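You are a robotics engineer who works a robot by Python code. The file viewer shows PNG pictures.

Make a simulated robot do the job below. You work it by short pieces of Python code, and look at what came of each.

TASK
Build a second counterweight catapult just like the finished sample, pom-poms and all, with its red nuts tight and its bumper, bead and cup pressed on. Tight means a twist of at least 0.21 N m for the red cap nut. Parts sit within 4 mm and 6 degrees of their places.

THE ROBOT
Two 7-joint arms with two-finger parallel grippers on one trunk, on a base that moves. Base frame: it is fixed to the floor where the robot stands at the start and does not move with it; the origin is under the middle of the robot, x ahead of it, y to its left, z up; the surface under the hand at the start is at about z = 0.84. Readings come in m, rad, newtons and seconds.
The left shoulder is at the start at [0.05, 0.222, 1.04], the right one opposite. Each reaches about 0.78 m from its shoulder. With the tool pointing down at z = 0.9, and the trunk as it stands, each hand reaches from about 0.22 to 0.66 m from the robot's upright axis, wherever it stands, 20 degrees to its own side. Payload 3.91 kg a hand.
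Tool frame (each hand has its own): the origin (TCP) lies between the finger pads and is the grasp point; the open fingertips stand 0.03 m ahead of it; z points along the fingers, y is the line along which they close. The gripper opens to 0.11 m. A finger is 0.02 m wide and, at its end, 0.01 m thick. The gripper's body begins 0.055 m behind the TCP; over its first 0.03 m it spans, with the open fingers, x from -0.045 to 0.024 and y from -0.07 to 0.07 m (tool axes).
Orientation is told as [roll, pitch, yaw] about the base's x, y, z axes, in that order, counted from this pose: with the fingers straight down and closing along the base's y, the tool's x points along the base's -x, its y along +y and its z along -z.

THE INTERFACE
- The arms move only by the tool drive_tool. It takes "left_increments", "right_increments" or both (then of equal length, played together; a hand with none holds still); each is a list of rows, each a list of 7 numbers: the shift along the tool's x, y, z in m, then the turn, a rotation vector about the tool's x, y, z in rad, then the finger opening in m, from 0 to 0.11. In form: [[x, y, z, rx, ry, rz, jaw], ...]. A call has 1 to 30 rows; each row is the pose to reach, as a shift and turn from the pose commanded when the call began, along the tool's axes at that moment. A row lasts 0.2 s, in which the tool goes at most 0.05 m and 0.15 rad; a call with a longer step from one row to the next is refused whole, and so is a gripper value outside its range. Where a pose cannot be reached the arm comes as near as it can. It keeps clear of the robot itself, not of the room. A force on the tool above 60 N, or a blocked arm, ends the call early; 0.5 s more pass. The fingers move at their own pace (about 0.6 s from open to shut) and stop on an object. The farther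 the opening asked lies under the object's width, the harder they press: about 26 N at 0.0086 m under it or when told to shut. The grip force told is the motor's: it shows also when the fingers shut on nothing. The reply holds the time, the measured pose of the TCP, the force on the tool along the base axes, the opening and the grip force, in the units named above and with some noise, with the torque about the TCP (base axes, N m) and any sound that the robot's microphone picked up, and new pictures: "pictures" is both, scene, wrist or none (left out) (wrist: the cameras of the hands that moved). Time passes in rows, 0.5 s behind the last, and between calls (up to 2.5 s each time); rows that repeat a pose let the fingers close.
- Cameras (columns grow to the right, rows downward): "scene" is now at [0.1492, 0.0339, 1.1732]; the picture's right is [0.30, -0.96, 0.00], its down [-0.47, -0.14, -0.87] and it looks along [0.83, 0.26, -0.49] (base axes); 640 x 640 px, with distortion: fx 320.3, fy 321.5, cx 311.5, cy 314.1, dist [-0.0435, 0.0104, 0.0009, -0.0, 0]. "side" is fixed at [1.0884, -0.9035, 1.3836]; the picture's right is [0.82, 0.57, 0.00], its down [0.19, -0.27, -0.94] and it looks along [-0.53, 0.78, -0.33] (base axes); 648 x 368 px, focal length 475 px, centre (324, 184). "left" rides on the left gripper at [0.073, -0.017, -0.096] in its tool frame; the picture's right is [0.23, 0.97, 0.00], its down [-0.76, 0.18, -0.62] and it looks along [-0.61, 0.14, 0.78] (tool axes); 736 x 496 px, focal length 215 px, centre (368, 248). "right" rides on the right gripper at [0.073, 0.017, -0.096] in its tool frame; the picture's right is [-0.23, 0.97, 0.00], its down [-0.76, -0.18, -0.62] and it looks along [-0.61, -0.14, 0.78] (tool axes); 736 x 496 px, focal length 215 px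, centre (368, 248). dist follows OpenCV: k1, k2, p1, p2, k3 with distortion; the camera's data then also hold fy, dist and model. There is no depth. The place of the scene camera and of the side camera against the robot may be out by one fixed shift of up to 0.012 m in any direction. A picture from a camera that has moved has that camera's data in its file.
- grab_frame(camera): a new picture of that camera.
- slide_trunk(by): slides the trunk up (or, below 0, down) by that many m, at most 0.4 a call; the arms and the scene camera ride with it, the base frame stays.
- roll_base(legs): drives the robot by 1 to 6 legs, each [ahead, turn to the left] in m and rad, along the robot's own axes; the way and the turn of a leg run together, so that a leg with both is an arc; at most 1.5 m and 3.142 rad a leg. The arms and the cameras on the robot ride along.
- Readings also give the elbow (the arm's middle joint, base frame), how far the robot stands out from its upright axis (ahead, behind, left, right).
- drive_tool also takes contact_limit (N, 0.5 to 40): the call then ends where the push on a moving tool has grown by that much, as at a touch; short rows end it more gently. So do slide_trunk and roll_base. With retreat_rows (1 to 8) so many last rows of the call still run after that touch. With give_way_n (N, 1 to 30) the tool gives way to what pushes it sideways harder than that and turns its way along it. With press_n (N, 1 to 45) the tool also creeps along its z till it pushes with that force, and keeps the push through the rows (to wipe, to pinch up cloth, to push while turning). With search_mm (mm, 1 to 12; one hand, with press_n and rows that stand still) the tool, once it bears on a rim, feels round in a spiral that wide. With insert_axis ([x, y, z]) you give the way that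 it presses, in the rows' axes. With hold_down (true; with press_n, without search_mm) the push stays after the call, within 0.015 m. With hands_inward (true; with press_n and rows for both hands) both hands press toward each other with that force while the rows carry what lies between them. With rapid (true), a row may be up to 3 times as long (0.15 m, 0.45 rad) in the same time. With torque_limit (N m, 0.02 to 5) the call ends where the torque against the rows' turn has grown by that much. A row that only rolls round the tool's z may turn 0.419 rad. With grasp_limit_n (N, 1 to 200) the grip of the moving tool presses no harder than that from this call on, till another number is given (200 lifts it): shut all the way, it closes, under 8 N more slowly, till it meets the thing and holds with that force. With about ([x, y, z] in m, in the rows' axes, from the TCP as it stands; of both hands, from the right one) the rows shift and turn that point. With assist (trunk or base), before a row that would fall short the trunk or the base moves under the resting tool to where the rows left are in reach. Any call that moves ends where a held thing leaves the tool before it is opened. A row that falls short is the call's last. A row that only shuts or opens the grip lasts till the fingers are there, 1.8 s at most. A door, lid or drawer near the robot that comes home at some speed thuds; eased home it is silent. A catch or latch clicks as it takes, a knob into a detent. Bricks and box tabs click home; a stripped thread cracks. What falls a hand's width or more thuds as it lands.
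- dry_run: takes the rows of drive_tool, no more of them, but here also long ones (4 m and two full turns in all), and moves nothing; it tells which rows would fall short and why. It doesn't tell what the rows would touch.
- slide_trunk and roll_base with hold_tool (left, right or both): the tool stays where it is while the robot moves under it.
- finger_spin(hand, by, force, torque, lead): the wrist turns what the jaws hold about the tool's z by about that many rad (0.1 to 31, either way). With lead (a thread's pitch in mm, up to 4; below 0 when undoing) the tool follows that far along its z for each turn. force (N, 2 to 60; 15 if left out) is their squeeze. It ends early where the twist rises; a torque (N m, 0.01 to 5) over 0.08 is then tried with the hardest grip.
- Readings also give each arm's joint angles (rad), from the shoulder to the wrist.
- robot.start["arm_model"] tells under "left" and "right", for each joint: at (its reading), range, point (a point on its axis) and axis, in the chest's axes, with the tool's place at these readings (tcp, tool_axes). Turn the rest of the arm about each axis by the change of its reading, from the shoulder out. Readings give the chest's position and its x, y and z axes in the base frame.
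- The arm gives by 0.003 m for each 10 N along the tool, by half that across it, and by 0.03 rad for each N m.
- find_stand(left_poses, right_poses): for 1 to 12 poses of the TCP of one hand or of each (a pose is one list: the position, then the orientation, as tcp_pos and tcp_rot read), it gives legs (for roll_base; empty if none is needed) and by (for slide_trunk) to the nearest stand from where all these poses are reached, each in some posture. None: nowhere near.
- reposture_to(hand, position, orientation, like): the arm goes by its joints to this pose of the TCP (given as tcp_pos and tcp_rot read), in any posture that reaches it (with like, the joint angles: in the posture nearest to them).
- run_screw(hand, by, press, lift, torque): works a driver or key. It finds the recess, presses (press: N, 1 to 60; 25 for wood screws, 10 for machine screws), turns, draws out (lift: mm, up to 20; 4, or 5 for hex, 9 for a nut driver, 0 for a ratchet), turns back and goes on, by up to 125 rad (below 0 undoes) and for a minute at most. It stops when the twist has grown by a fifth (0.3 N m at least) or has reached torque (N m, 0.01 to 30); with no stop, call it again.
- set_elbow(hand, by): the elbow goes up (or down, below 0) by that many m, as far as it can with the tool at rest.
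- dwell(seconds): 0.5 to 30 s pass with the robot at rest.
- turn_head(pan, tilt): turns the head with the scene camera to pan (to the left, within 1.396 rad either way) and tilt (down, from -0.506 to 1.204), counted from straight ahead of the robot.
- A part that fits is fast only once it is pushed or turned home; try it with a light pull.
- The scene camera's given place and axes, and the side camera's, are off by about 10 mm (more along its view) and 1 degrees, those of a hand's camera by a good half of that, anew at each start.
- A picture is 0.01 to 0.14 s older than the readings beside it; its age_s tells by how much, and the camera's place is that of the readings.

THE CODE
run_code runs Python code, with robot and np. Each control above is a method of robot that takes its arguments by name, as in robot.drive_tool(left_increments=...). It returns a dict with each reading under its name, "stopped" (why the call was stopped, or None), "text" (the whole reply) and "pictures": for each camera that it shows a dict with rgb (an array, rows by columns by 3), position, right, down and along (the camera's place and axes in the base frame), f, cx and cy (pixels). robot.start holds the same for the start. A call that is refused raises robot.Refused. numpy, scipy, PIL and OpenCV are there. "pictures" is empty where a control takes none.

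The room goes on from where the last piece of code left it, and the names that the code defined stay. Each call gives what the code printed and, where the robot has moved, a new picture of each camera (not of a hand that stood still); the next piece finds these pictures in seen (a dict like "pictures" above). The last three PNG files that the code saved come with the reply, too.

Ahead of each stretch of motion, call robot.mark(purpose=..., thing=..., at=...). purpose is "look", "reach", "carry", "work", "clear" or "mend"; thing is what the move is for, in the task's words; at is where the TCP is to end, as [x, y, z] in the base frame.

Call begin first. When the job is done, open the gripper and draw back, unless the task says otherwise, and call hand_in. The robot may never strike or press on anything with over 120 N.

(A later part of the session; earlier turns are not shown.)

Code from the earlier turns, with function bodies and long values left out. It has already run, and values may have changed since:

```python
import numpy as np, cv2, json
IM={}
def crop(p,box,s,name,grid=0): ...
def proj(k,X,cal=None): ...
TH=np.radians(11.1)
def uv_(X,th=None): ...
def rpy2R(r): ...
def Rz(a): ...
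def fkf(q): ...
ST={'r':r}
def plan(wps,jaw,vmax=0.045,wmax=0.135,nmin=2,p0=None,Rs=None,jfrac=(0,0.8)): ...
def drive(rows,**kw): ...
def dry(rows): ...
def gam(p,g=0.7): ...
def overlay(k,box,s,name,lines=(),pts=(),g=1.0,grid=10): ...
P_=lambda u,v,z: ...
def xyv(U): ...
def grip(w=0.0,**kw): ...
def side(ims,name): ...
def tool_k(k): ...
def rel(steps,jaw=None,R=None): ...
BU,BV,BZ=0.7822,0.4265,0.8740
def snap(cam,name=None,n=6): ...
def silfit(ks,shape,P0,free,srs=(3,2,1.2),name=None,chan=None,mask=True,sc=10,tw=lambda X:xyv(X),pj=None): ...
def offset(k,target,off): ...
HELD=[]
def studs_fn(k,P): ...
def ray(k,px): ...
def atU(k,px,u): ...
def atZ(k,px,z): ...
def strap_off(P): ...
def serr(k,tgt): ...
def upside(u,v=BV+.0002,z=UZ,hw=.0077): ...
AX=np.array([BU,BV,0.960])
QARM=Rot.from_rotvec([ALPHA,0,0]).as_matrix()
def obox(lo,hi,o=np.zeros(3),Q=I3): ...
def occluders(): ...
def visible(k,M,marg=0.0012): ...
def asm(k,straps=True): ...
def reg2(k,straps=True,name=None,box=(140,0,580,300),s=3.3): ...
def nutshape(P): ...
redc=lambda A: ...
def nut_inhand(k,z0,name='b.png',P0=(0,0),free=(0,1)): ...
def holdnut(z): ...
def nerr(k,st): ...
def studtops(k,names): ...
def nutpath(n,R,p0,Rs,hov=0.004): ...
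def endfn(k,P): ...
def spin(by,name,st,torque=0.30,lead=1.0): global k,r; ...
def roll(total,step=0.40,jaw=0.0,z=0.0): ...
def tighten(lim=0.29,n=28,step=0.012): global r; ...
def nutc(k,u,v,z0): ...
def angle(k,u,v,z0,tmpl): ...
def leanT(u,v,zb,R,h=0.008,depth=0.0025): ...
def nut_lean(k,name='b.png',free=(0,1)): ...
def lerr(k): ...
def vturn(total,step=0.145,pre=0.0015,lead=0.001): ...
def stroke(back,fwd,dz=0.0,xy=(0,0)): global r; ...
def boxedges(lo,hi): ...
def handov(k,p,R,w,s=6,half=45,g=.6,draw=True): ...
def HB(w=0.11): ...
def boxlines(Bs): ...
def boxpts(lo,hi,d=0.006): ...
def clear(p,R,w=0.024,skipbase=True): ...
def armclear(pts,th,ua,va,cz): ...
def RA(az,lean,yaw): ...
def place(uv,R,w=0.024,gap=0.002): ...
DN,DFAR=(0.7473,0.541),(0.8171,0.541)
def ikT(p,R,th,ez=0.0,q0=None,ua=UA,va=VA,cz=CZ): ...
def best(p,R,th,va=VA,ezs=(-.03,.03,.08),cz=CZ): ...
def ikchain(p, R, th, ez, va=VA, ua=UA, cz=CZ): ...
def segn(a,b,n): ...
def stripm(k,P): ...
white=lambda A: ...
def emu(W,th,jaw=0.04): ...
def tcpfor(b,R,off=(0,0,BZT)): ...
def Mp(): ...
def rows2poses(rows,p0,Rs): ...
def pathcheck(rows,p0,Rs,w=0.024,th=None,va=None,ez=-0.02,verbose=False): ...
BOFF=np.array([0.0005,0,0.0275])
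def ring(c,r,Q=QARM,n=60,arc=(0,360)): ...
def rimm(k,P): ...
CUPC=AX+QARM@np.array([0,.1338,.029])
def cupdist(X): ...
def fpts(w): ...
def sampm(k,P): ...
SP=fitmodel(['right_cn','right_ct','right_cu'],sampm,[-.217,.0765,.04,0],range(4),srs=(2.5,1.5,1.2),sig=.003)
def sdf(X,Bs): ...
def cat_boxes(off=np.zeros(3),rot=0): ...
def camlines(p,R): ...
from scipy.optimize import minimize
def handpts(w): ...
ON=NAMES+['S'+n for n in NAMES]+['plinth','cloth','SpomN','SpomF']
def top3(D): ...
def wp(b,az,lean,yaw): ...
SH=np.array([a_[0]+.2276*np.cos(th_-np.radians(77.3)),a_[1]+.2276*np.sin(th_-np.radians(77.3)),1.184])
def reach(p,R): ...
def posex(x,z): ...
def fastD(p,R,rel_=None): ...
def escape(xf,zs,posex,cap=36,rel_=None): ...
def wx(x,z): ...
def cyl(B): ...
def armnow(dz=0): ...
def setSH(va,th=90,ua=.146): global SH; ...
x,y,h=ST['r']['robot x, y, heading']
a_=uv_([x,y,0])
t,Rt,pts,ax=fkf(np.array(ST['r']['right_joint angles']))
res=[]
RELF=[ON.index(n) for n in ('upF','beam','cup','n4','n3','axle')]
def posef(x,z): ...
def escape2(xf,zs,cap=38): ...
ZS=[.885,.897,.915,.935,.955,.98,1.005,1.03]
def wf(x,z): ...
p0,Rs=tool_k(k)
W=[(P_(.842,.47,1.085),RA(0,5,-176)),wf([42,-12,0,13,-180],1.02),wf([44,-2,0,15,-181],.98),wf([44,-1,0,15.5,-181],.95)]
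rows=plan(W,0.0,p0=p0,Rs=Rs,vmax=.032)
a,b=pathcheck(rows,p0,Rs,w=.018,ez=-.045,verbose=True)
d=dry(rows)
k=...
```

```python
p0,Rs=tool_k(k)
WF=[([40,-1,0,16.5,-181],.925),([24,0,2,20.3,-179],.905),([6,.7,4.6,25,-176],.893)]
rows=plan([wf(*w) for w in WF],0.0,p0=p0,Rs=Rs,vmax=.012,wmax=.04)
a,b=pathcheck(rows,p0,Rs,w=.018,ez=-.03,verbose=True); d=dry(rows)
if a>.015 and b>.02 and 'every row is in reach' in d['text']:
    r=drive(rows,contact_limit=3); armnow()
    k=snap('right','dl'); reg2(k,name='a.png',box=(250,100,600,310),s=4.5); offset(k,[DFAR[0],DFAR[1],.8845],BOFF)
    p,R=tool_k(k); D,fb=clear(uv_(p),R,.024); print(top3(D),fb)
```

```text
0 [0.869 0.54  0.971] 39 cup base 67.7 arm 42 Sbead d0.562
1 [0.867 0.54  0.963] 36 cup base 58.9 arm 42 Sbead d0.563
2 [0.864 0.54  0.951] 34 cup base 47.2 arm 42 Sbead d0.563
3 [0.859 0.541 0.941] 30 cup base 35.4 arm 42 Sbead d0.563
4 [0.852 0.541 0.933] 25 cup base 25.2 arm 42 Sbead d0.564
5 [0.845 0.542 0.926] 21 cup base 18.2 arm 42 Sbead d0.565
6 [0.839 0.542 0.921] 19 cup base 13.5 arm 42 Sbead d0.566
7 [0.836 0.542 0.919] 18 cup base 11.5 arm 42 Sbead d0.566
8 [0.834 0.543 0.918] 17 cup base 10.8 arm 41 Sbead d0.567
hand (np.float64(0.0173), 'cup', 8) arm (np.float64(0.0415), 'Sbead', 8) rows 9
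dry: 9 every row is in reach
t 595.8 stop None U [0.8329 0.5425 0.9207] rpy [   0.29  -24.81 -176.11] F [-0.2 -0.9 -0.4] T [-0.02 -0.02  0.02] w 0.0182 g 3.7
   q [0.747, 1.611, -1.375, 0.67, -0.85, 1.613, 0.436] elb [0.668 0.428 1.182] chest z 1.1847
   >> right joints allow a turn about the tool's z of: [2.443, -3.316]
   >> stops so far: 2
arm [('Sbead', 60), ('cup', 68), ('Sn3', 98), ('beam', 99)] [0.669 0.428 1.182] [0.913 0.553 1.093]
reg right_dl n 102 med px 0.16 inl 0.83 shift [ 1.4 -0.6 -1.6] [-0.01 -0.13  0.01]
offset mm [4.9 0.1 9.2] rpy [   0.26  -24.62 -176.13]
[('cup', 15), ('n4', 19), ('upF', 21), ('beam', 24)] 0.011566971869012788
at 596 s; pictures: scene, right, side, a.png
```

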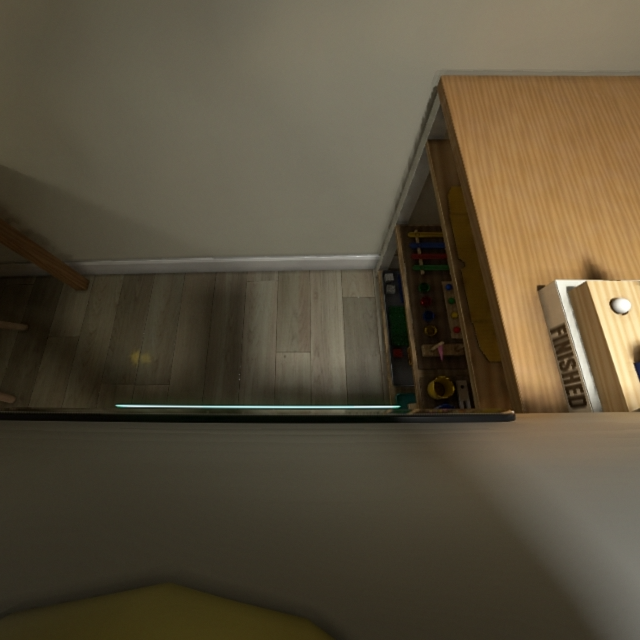

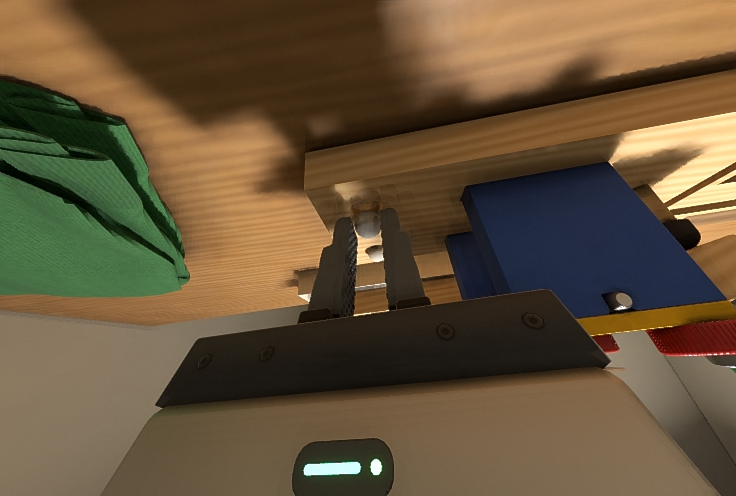

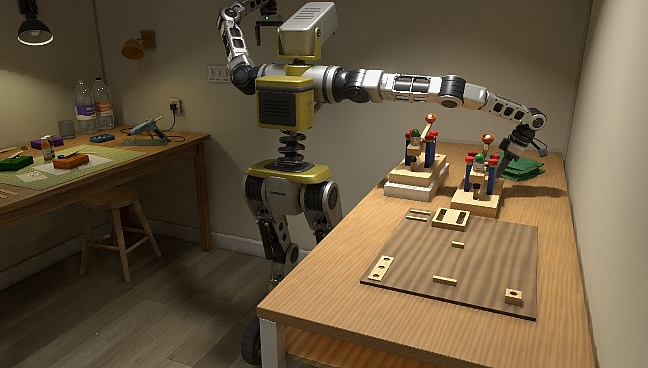

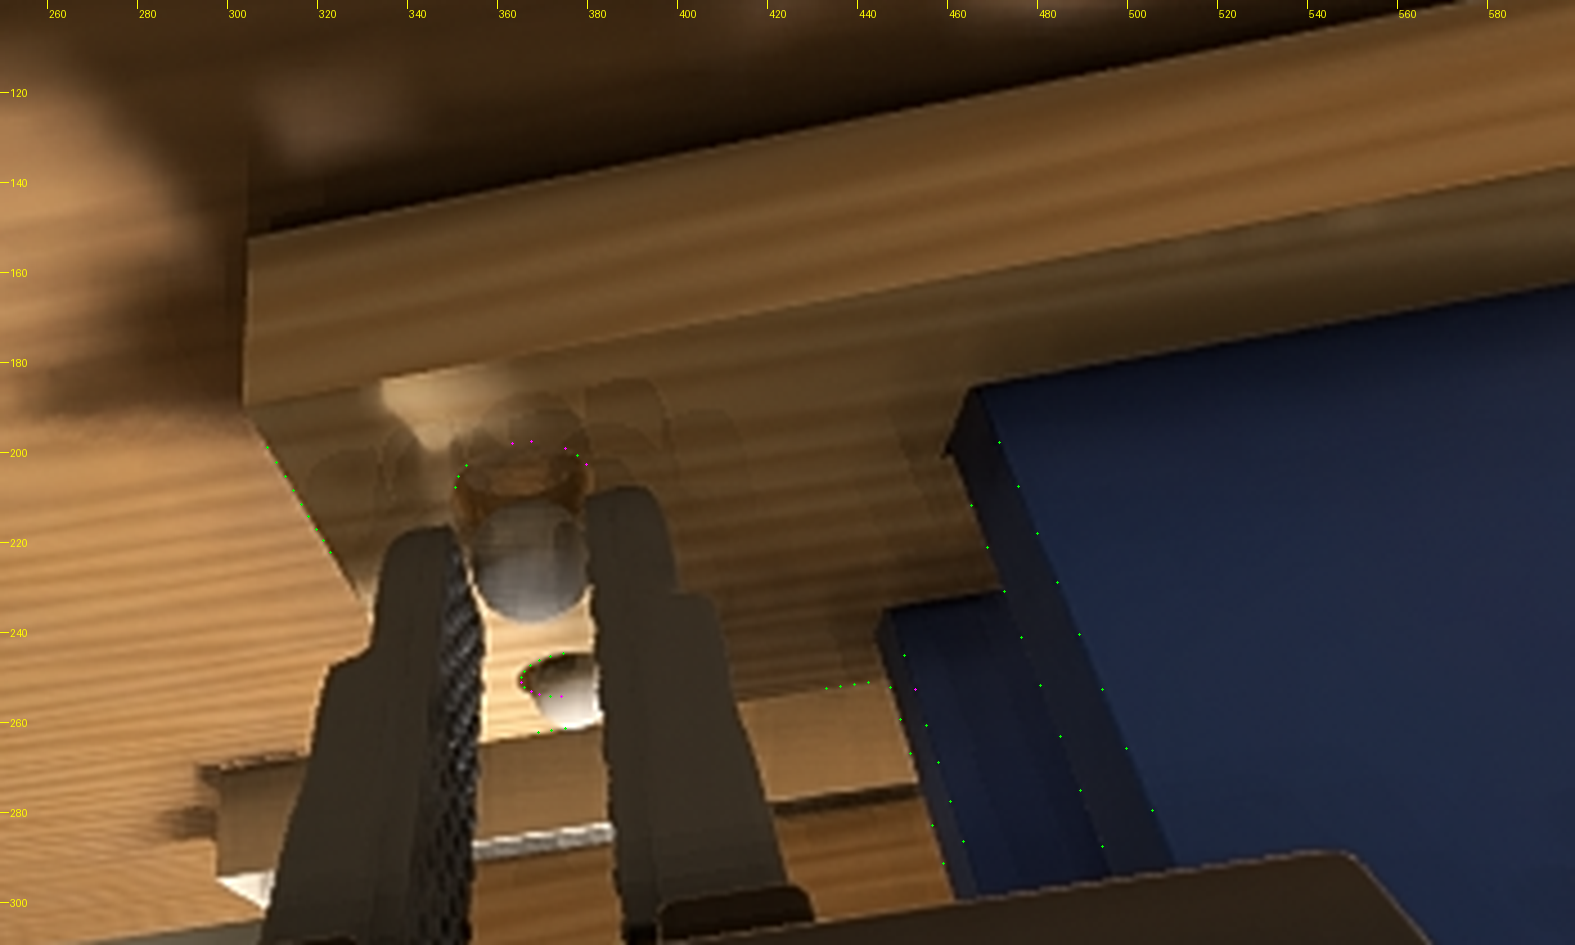

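```python
Rk=tool_k(k)[1]
r=drive(rel([(-.002,0,-.003),(-.004,0,-.0065),(-.0048,0,-.009),(-.0048,0,-.0098)],R=Rk),contact_limit=2.5)
k=snap('right','dm'); reg2(k); d=offset(k,[DFAR[0],DFAR[1],.8845],BOFF)
p,R=tool_k(k); D,fb=clear(uv_(p),R,.024); print(top3(D),fb)
overlay(k,(310,160,440,270),10,'a.png',[xyv(ring(np.array([*DFAR,BZ]),.0114,np.eye(3))[0])],[P_(*DFAR,uv_(p+R@BOFF)[2])],g=.6)
```

```text
t 596.9 stop None U [0.83   0.5423 0.9098] rpy [   0.17  -24.69 -176.05] F [-0.1  0.  -0.3] T [-0.03  0.02 -0.03] w 0.0182 g 3.5
   q [0.728, 1.611, -1.398, 0.696, -0.819, 1.576, 0.438] elb [0.668 0.428 1.182] chest z 1.1847
   >> right joints allow a turn about the tool's z of: [2.443, -3.316]
   >> stops so far: 2
reg right_dm n 132 med px 0.15 inl 0.84 shift [ 2.   0.8 -2.4] [-0.01  0.14  0.13]
offset mm [ 2.2  1.3 -0.2] rpy [   0.27  -24.84 -175.91]
[('cup', 17), ('n4', 19), ('upF', 19), ('beam', 23)] 0.002148592754632528
at 597 s; pictures: scene, right, side, a.png
```

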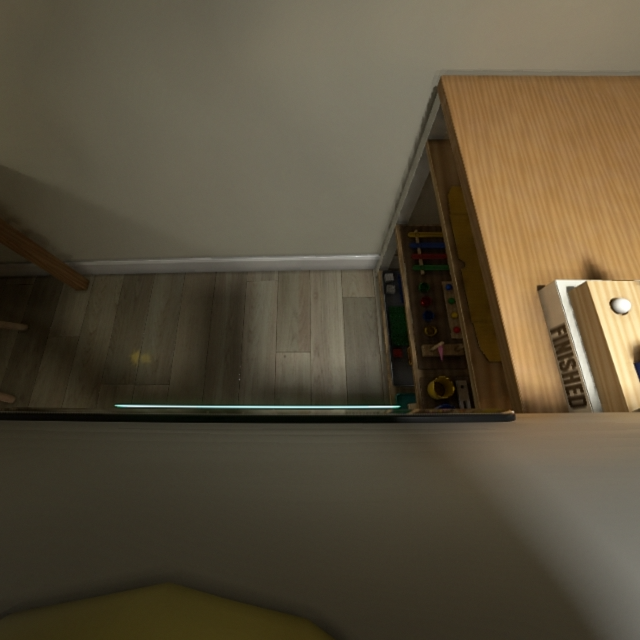

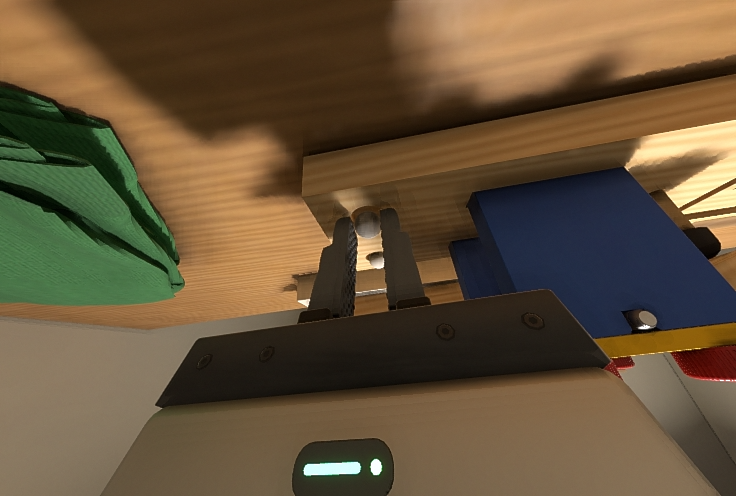

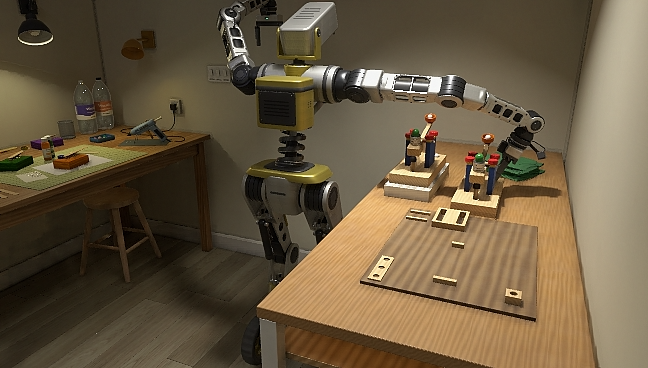

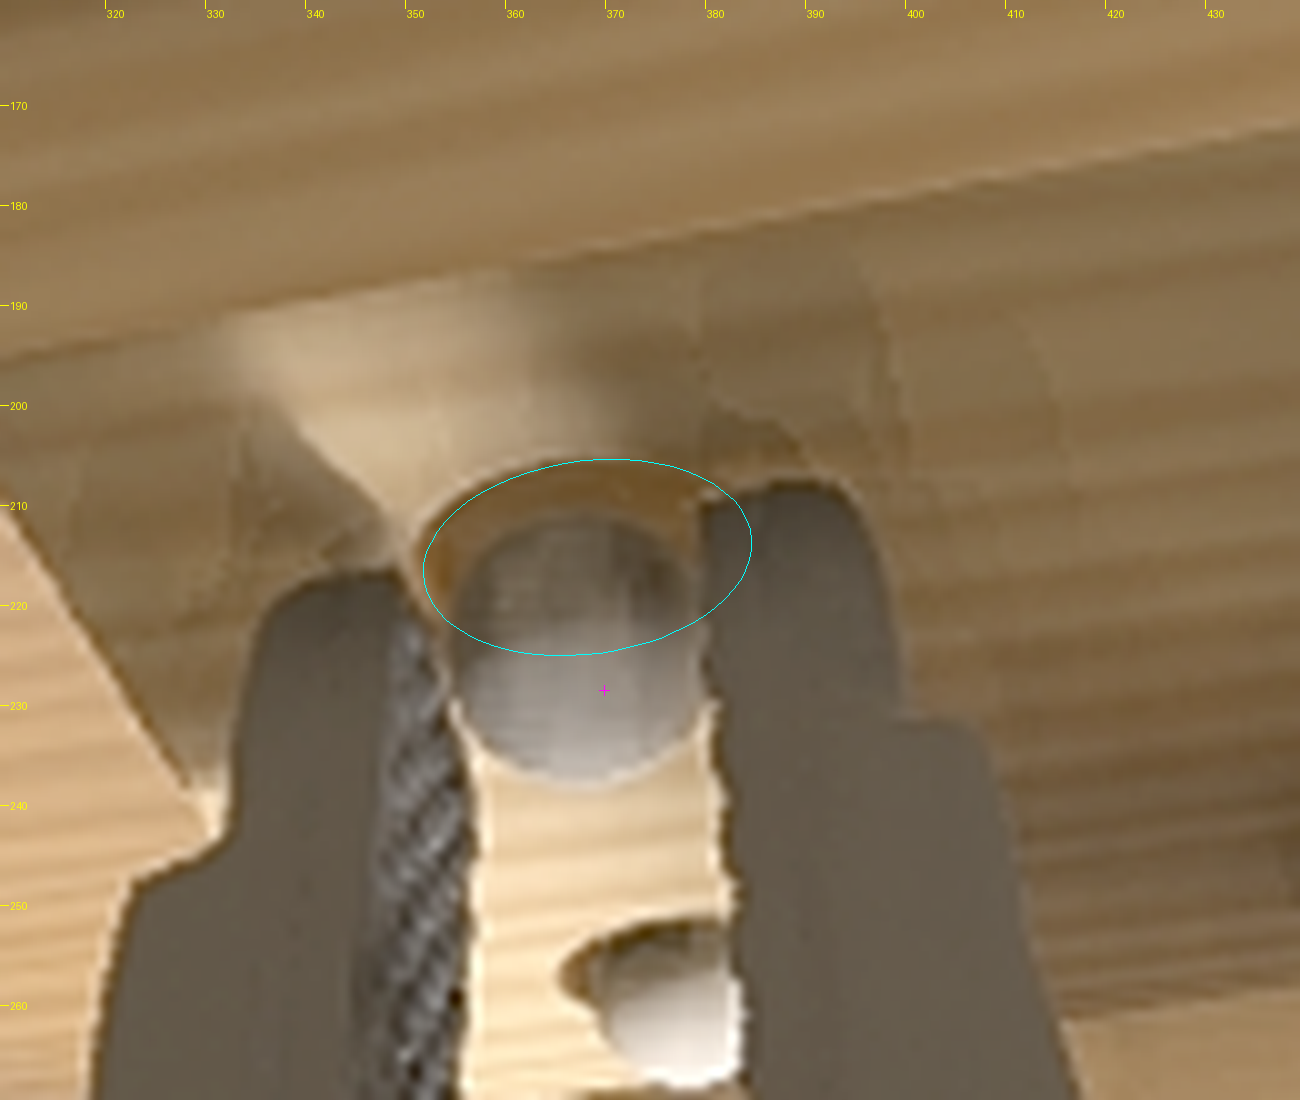

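```python
robot.mark(purpose='clear',thing='pom-pom in the far dimple',at=[float(x) for x in P_(.80,.26,1.09)])
r=grip(0.026); HELD[:]=[]
k=snap('right','dn'); reg2(k)
overlay(k,(310,160,440,270),10,'a.png',[xyv(ring(np.array([*DFAR,BZ]),.0114,np.eye(3))[0])],[P_(*DFAR,.8755)],g=.6)
```

```text
t 597.5 stop None U [0.83   0.5456 0.9098] rpy [   0.06  -24.98 -176.11] F [ 1.  -0.6 -0.4] T [ 0.02 -0.01  0.  ] w 0.0258 g 0.0
   q [0.73, 1.602, -1.395, 0.682, -0.822, 1.588, 0.435] elb [0.668 0.426 1.177] chest z 1.1847
   >> right joints allow a turn about the tool's z of: [2.443, -3.316]
   >> stops so far: 2
reg right_dn n 146 med px 0.17 inl 0.84 shift [ 2.   0.4 -2.7] [-0.09  0.07  0.19]
at 598 s; pictures: scene, right, side, a.png
```

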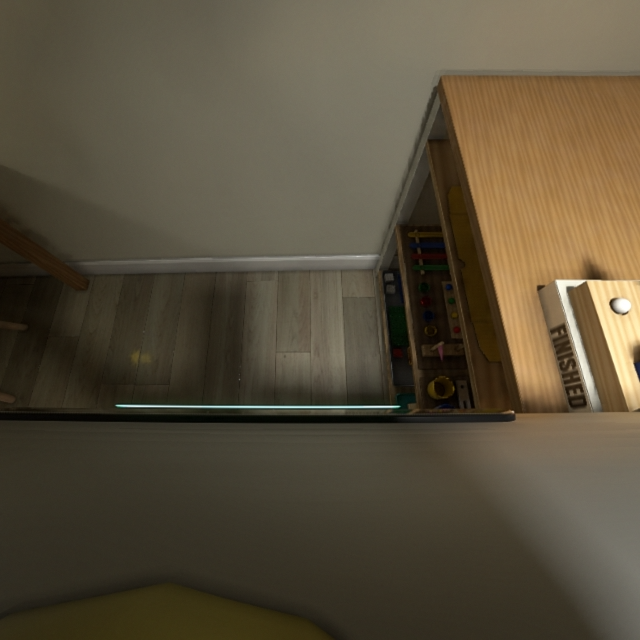

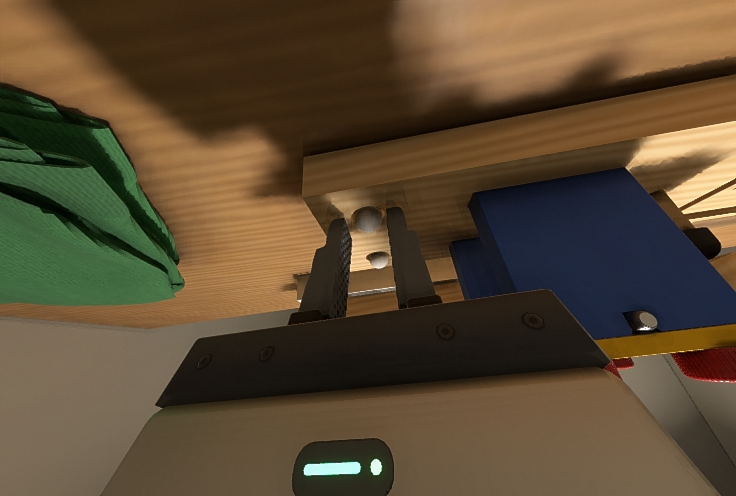

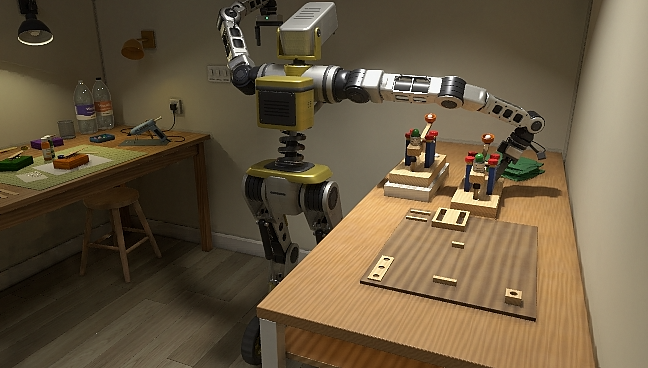

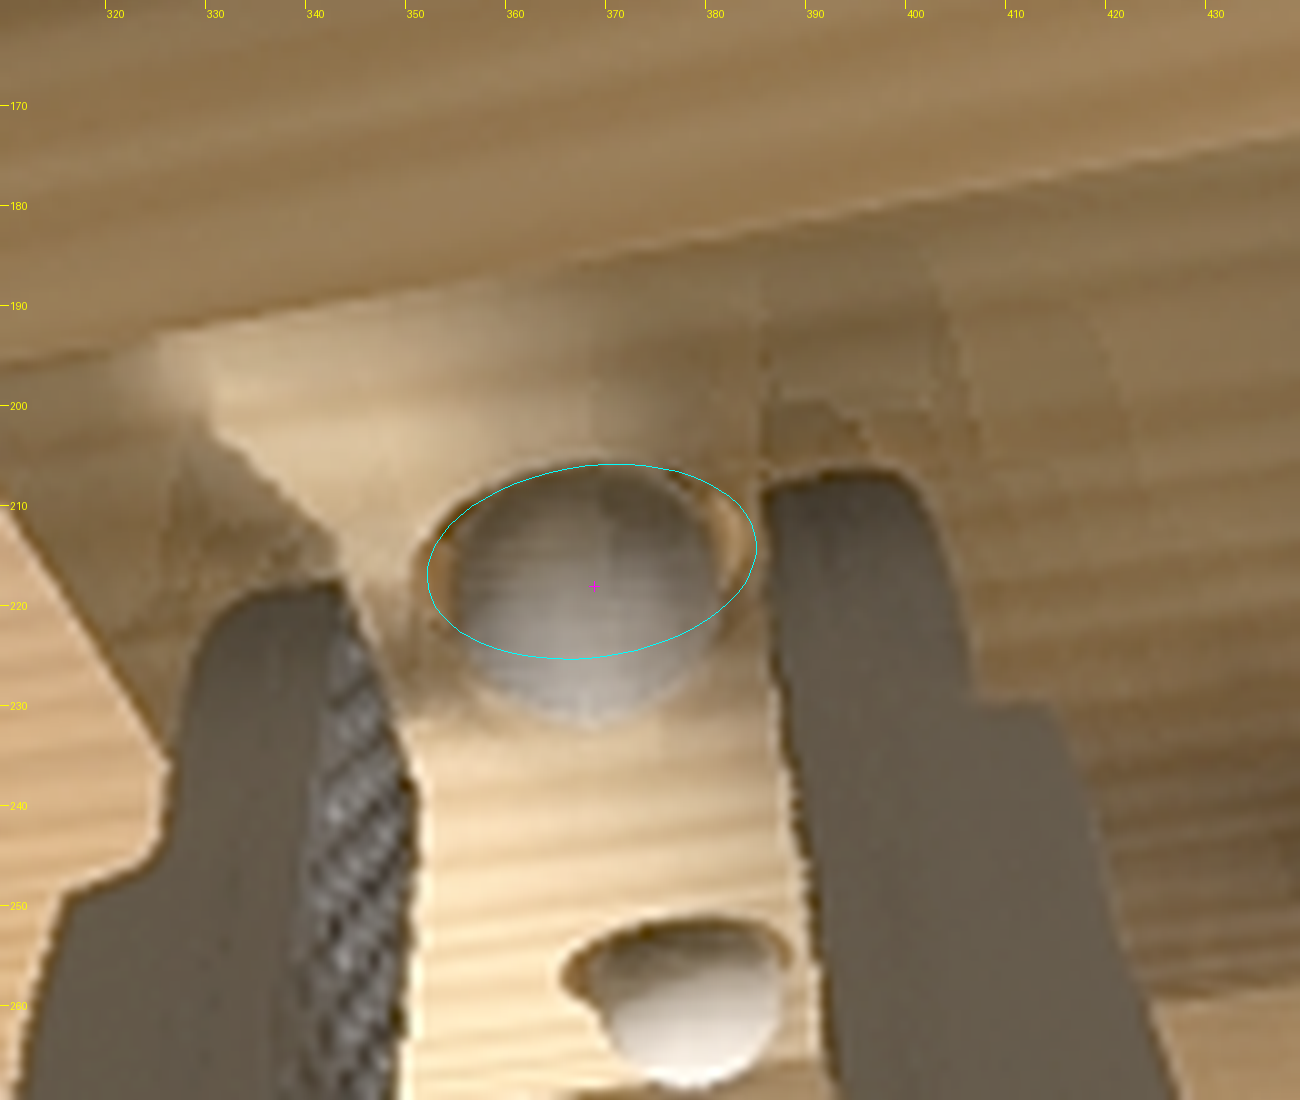

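```python
p0,Rs=tool_k(k)
W=[wf([9,1.5,4.6,24.5,-176],.896),wf([26,.5,2,20.3,-179],.908),wf([41,-1,0,16.5,-181],.928),wf([45,-2,0,15,-181],.965),wf([45,-10,0,13,-180],1.03)]
rows=plan(W,0.026,p0=p0,Rs=Rs,vmax=.02,wmax=.06)
a,b=pathcheck(rows,p0,Rs,w=.026,ez=-.03); d=dry(rows)
if a>.015 and b>.02 and 'every row is in reach' in d['text']:
    r=drive(rows); armnow()
    k=snap('right','do',10); reg2(k,name='b.png',box=(180,60,660,330),s=3.3)
    crop(gam(IM[k],.8),(180,60,660,330),3.3,'a.png')
```

```text
hand (np.float64(0.0178), 'cup', 0) arm (np.float64(0.0415), 'Sbead', 1) rows 11
dry: 11 every row is in reach
t 600.1 stop None U [0.8668 0.5311 1.0604] rpy [ -0.11 -12.89 179.53] F [-0.2 -0.2  0.3] T [ 0.02 -0.01  0.01] w 0.0258 g 0.1
   q [0.81, 1.826, -0.949, 0.806, -1.225, 1.784, 0.634] elb [0.663 0.383 1.232] chest z 1.182
   >> right joints allow a turn about the tool's z of: [2.443, -3.665]
   >> stops so far: 2
arm [('Sbead', 91), ('Sn1', 126), ('Sn3', 139), ('SupN', 140)] [0.663 0.385 1.231] [0.91  0.534 1.245]
reg right_do n 262 med px 0.15 inl 0.94 shift [ 0.3  0.5 -2.3] [ 0.01 -0.06  0.19]
at 600 s; pictures: scene, right, side, b.png, a.png
```

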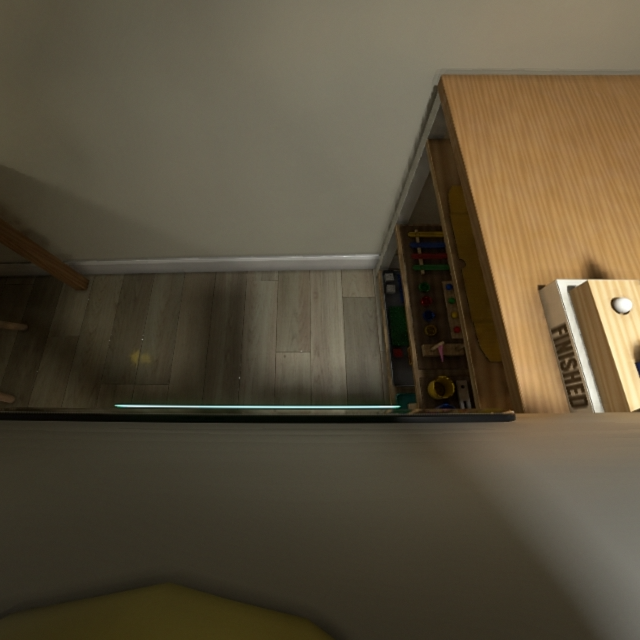

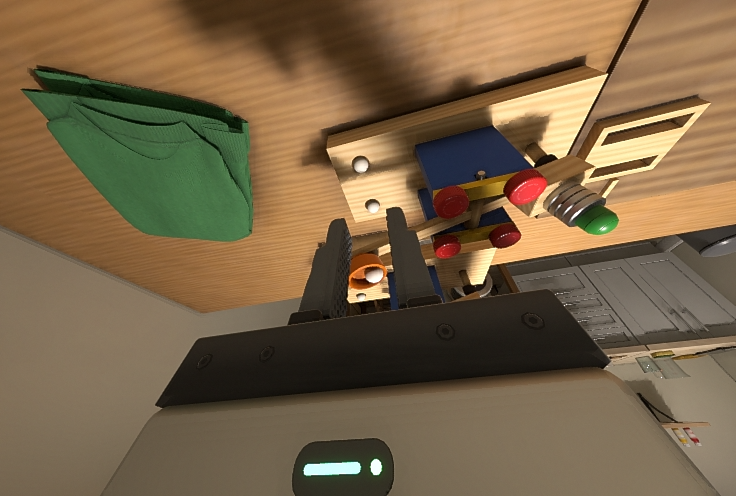

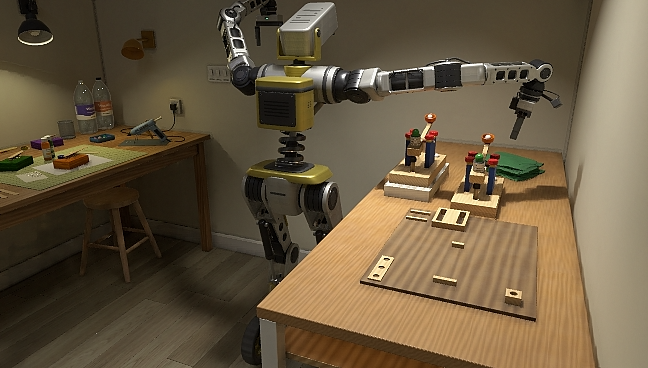

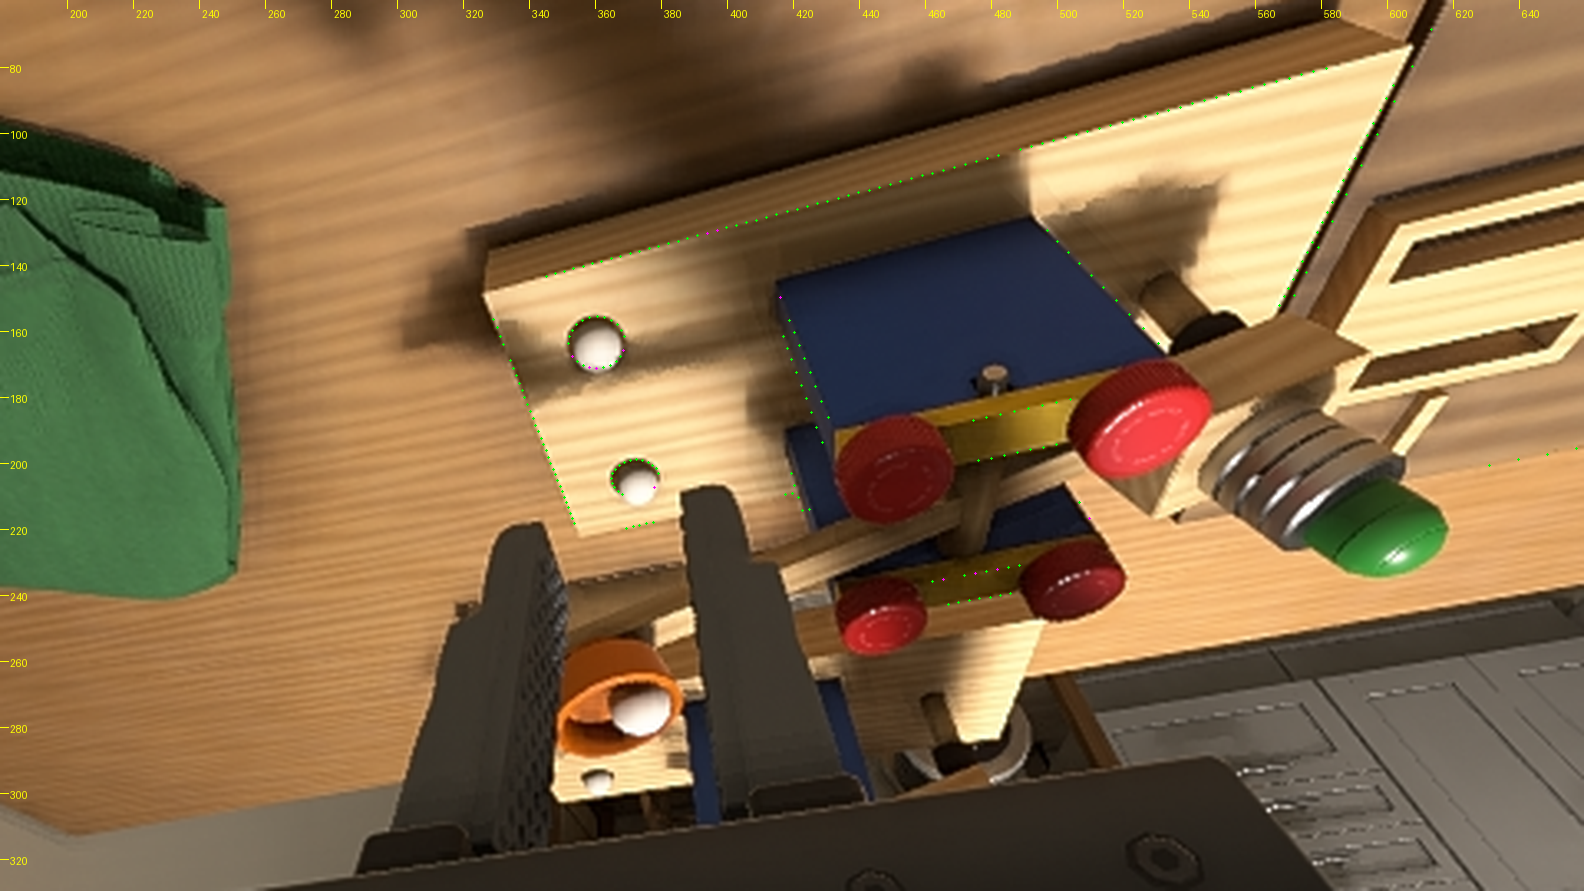

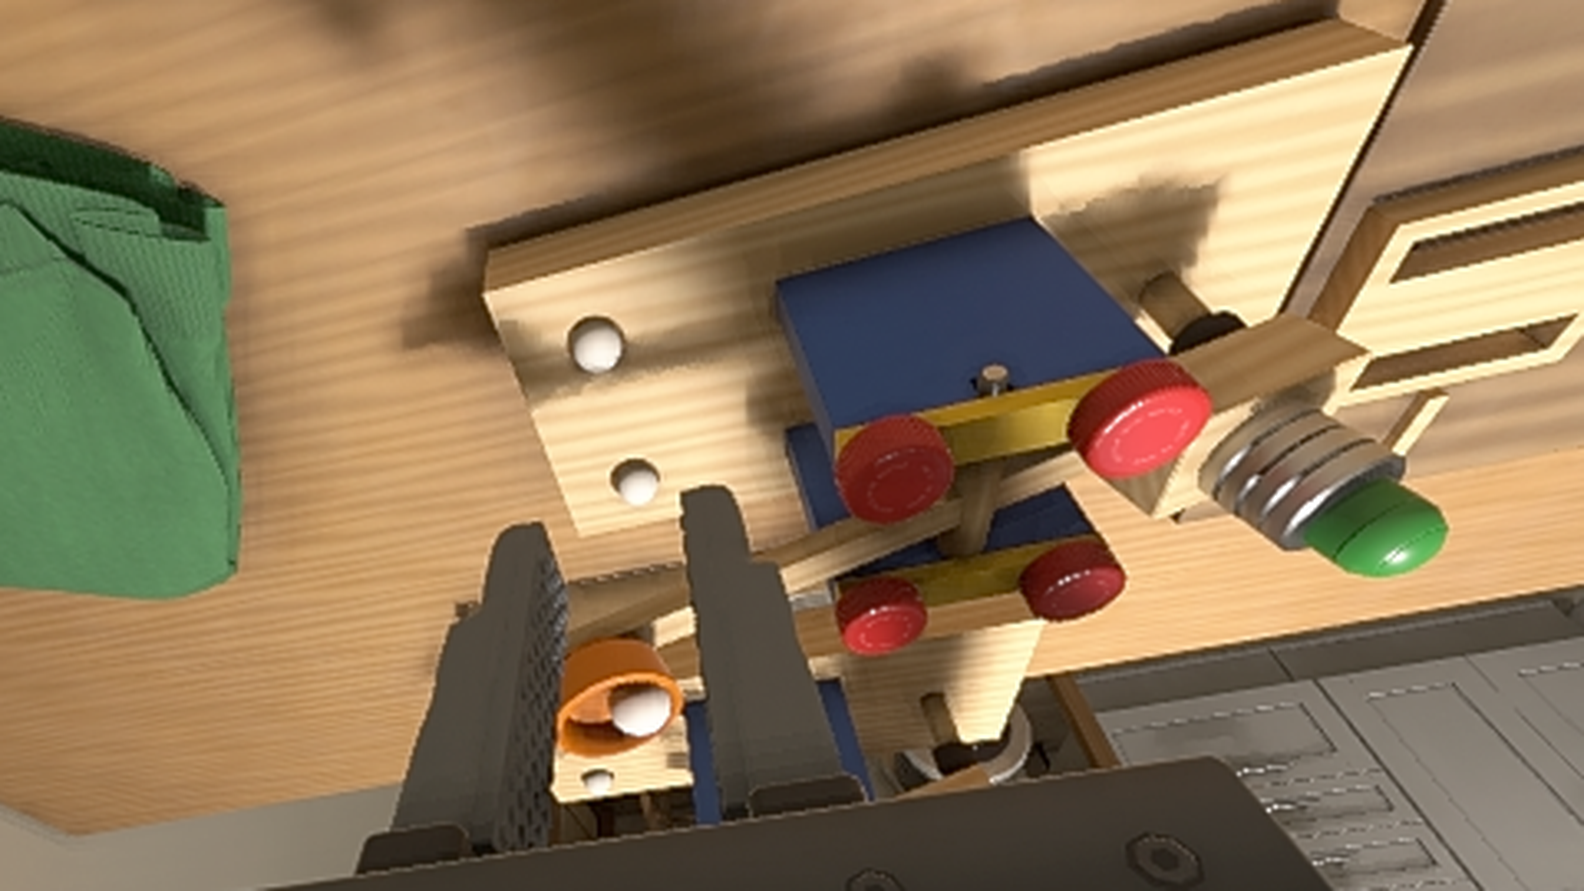

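```python
cS=np.array([BU,BV,0]); QS=Rz(SP[3])
toS=lambda X:(np.asarray(X)-cS)@QS.T+cS+SP[:3]
green=lambda A:np.clip((A[...,1]-A[...,0])/(A[...,1]+A[...,0]+10)*400+60,0,255)
orange=lambda A:np.clip((A[...,0]-A[...,2])/(A[...,0]+A[...,2]+10)*300-60,0,255)
def beadshape(P):
    t=np.linspace(0,2*np.pi,48,endpoint=False); x,y,zt,r=P[:4]
    X=np.vstack([np.c_[x+r*np.cos(a)*np.cos(t),y+r*np.cos(a)*np.sin(t),np.full(48,zt-r+r*np.sin(a))] for a in np.linspace(0,1.55,12)]+[np.c_[x+r*np.cos(t),y+r*np.sin(t),np.full(48,zt-.021)]])
    return X@QARM.T+AX
print('bead ours');  silfit(['right_do','right_dj','right_de','right_cn','right_dk'],beadshape,[0,-.077,.079,.0098],[0,1,2,3],chan=green,name='a.png')
print('bead sample');silfit(['right_co','scene_di','scene_cn'],beadshape,[0,-.077,.079,.0098],[0,1,2],chan=green,name='b.png',tw=lambda X:xyv(toS(X)))
T=[]
for kk,f in (('right_dj',lambda X:X),('right_do',lambda X:X),('right_cv',toS),('right_cu',toS)):
    c=proj(kk,xyv(f(CUPC))).astype(int); T.append(overlay(kk,(c[0]-50,c[1]-50,c[0]+50,c[1]+50),4,None,[xyv(f(ring(CUPC,.0204)[0]))],[xyv(f(AX+QARM@np.array([0,.1338-.008,.0258])))],g=.8,grid=0))
side(T,'c.png')
```

```text
bead ours
sil [ 0.0003 -0.0788  0.0755  0.0103] med 0.29 n 136
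bead sample
sil [-0.0013 -0.0758  0.0768  0.0098] med 0.34 n 46
at 600 s; pictures: a.png, b.png, c.png
```

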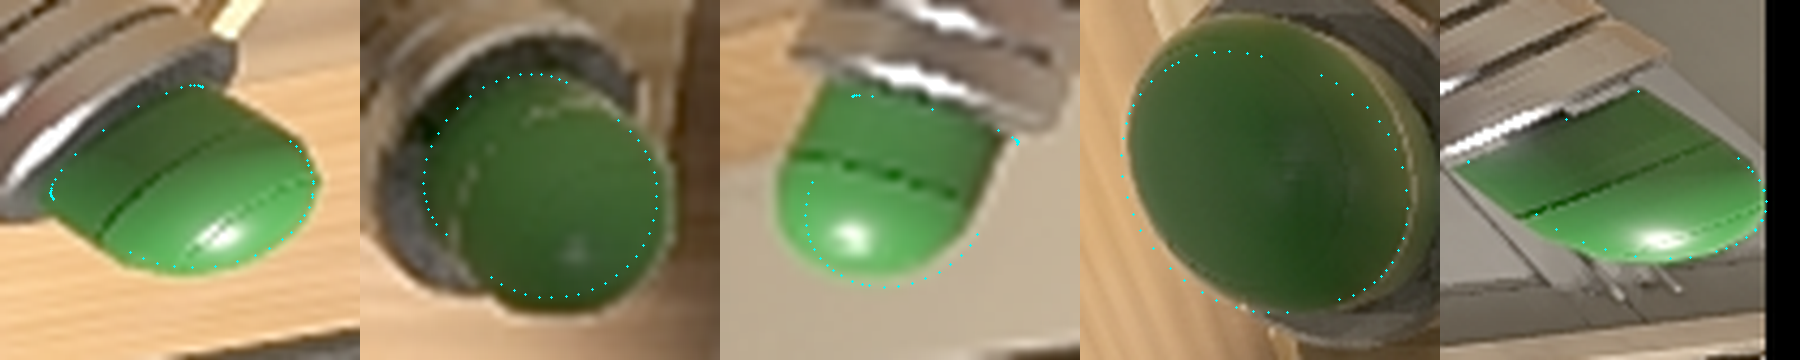

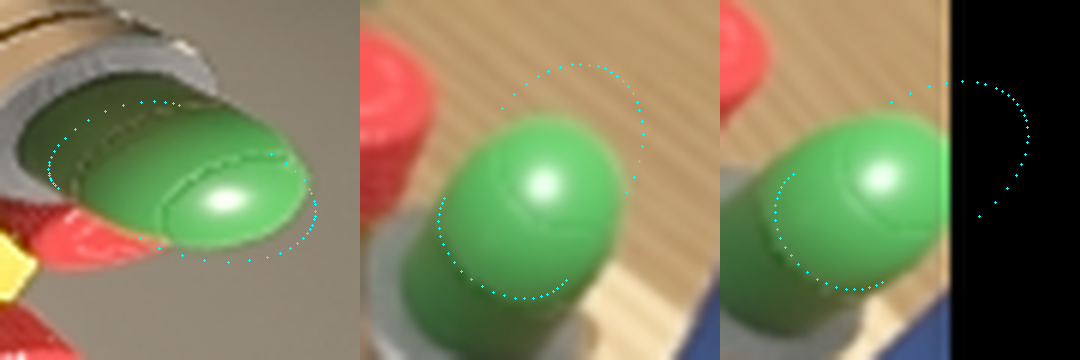

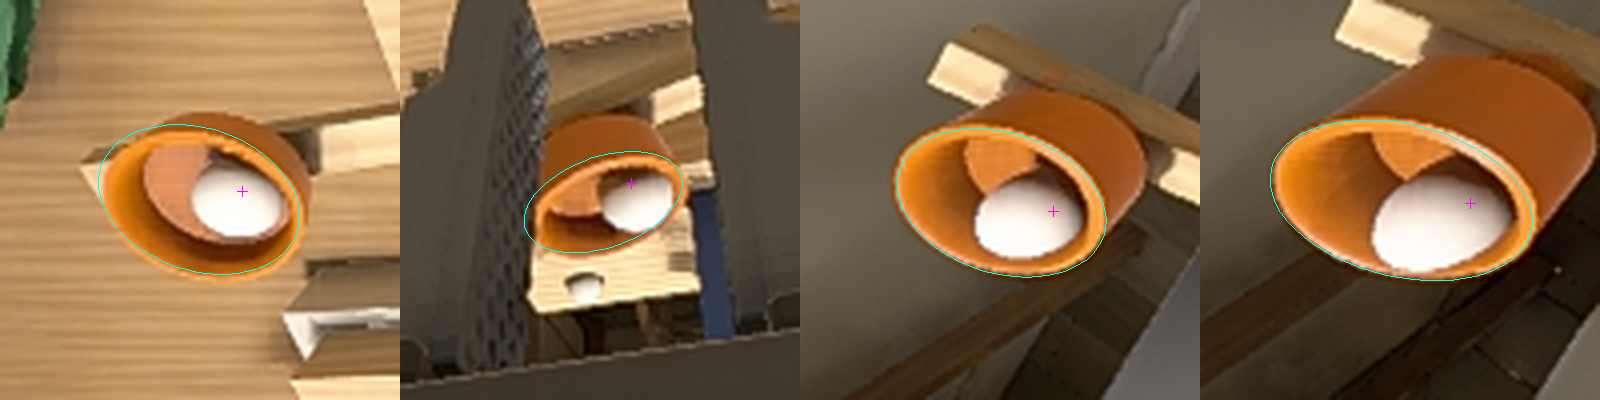

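```python
def beadshape(P):
    t=np.linspace(0,2*np.pi,48,endpoint=False); x,y,zt,r,hh=P[:5]
    X=np.vstack([np.c_[x+r*np.cos(a)*np.cos(t),y+r*np.cos(a)*np.sin(t),np.full(48,zt-r+r*np.sin(a))] for a in np.linspace(0,1.55,12)]+[np.c_[x+r*np.cos(t),y+r*np.sin(t),np.full(48,zt-hh)]])
    return X@QARM.T+AX
print('ours');  Po=silfit(['right_do','right_dj','right_dk','scene_di'],beadshape,[0,-.0795,.0755,.0108,.024],[0,1,2,3,4],srs=(4,3,2,1.2),chan=green,name='a.png')
print('sample'); Ps=silfit(['right_co','scene_di','scene_cn'],beadshape,Po,[0,1,2],srs=(4,3,2,1.2),chan=green,name='b.png',tw=lambda X:xyv(toS(X)))
crop(gam(IM['scene_di'],.8),(400,40,640,190),6.5,'c.png')
```

```text
ours
sil [-0.0009 -0.0797  0.0757  0.0105  0.0244] med 0.33 n 112
sample
sil [-0.0046 -0.075   0.0727  0.0105  0.0244] med 0.42 n 82
at 600 s; pictures: a.png, b.png, c.png
```

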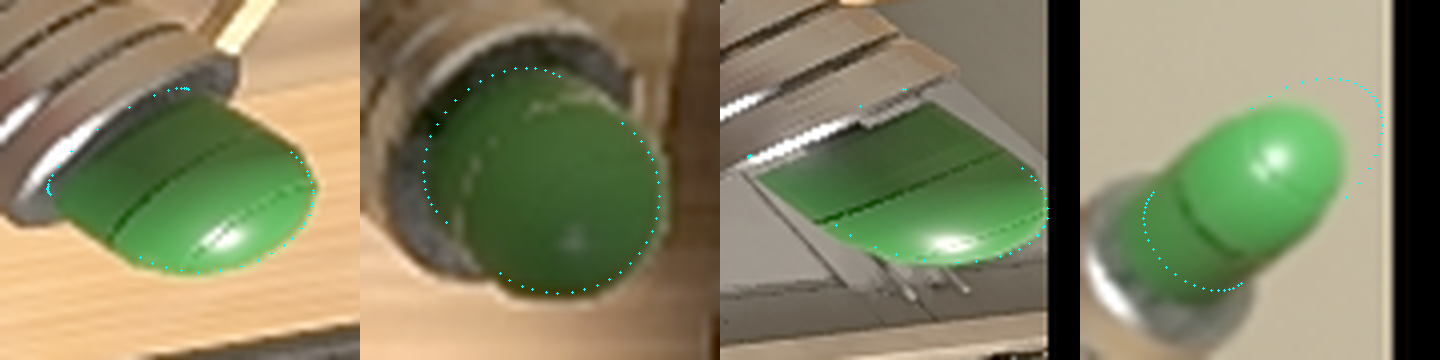

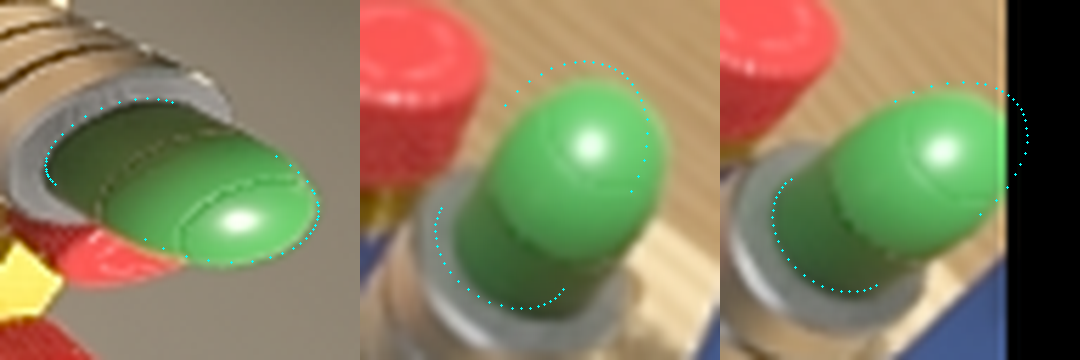

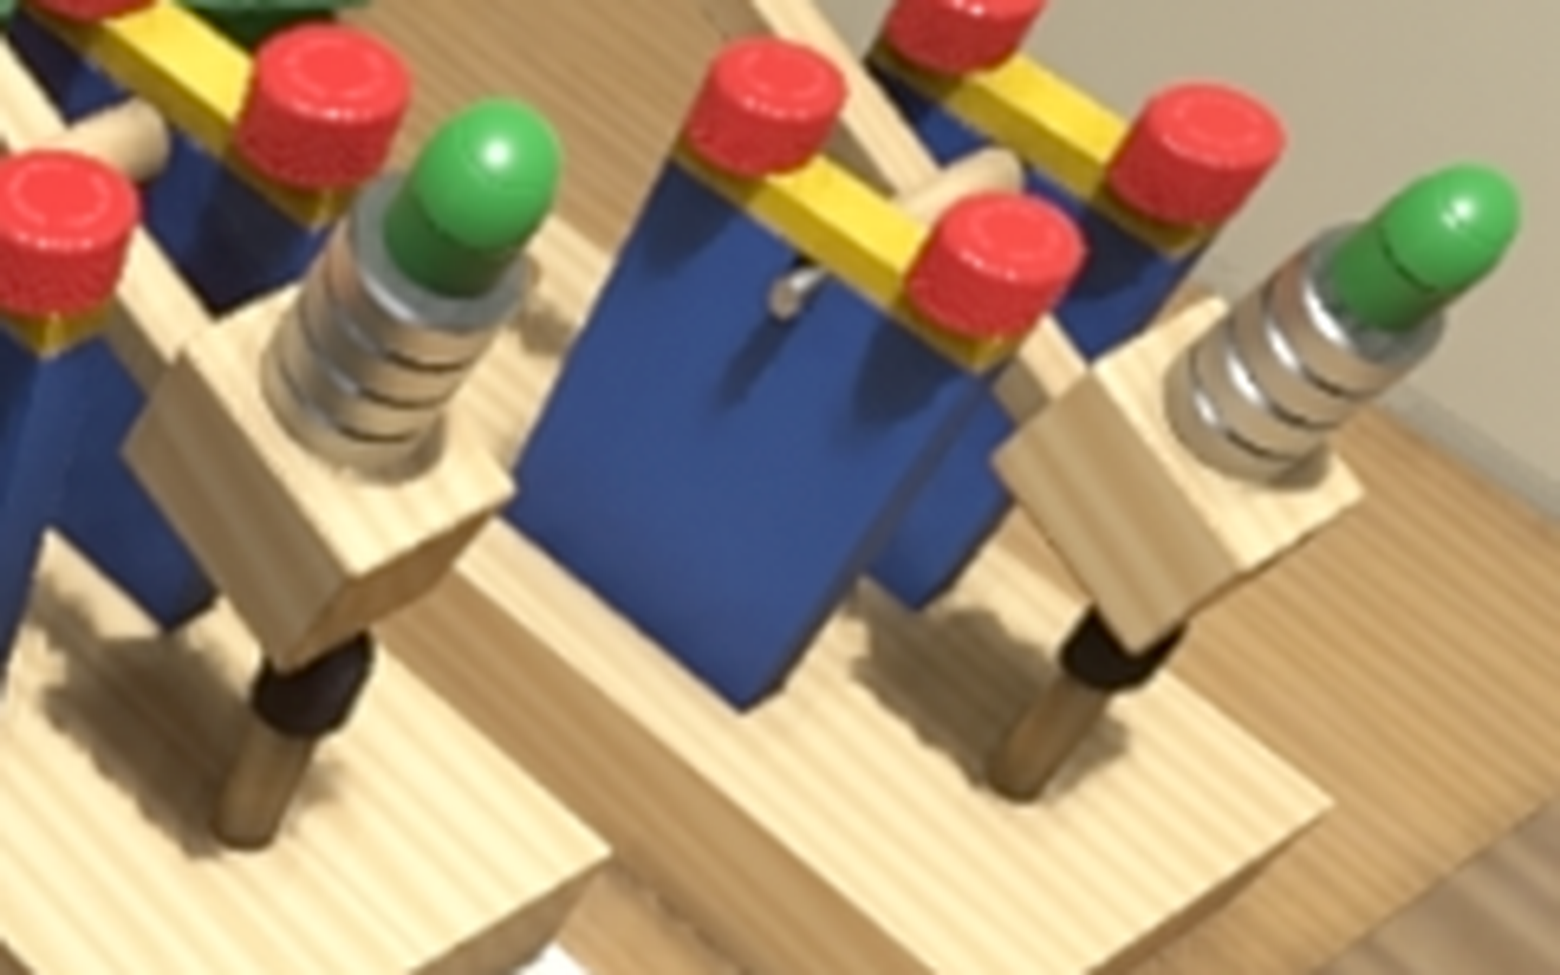

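```python
p0,Rs=tool_k(k)
W=[(P_(.855,.45,1.10),RA(0,7,-178)),(P_(.80,.24,1.12),RA(0,0,-172))]
rows=plan(W,0.11,p0=p0,Rs=Rs,vmax=.04,jfrac=(.2,.8))
a,b=pathcheck(rows,p0,Rs,w=.11,ez=.03); d=dry(rows)
if a>.03 and b>.03 and 'every row is in reach' in d['text']:
    robot.mark(purpose='clear',thing='finished catapult',at=[float(x) for x in P_(.80,.24,1.12)])
    r=drive(rows); armnow()
    k=snap('right','dp',10); reg2(k); ks=snap('side','dp',12)
    crop(gam(IM[k],.85),(60,110,400,340),4.6,'a.png')
    side([crop(gam(IM['side0'],.85),(370,100,560,230),4.2,None),crop(gam(IM[ks],.85),(370,100,560,230),4.2,None)],'b.png')
```

```text
hand (np.float64(0.0522), 'cup', 1) arm (np.float64(0.082), 'Sbead', 0) rows 10
dry: 10 right hand would fall short: row 10 (row 10: joint 2, 6 at its end (1 is at the shoulder); short by 0.005 m and 0.0 rad; another posture of the arm reaches the last pose; with assist the robot looks for a place from which the rows are in reach)
at 600 s; pictures: scene, side
```

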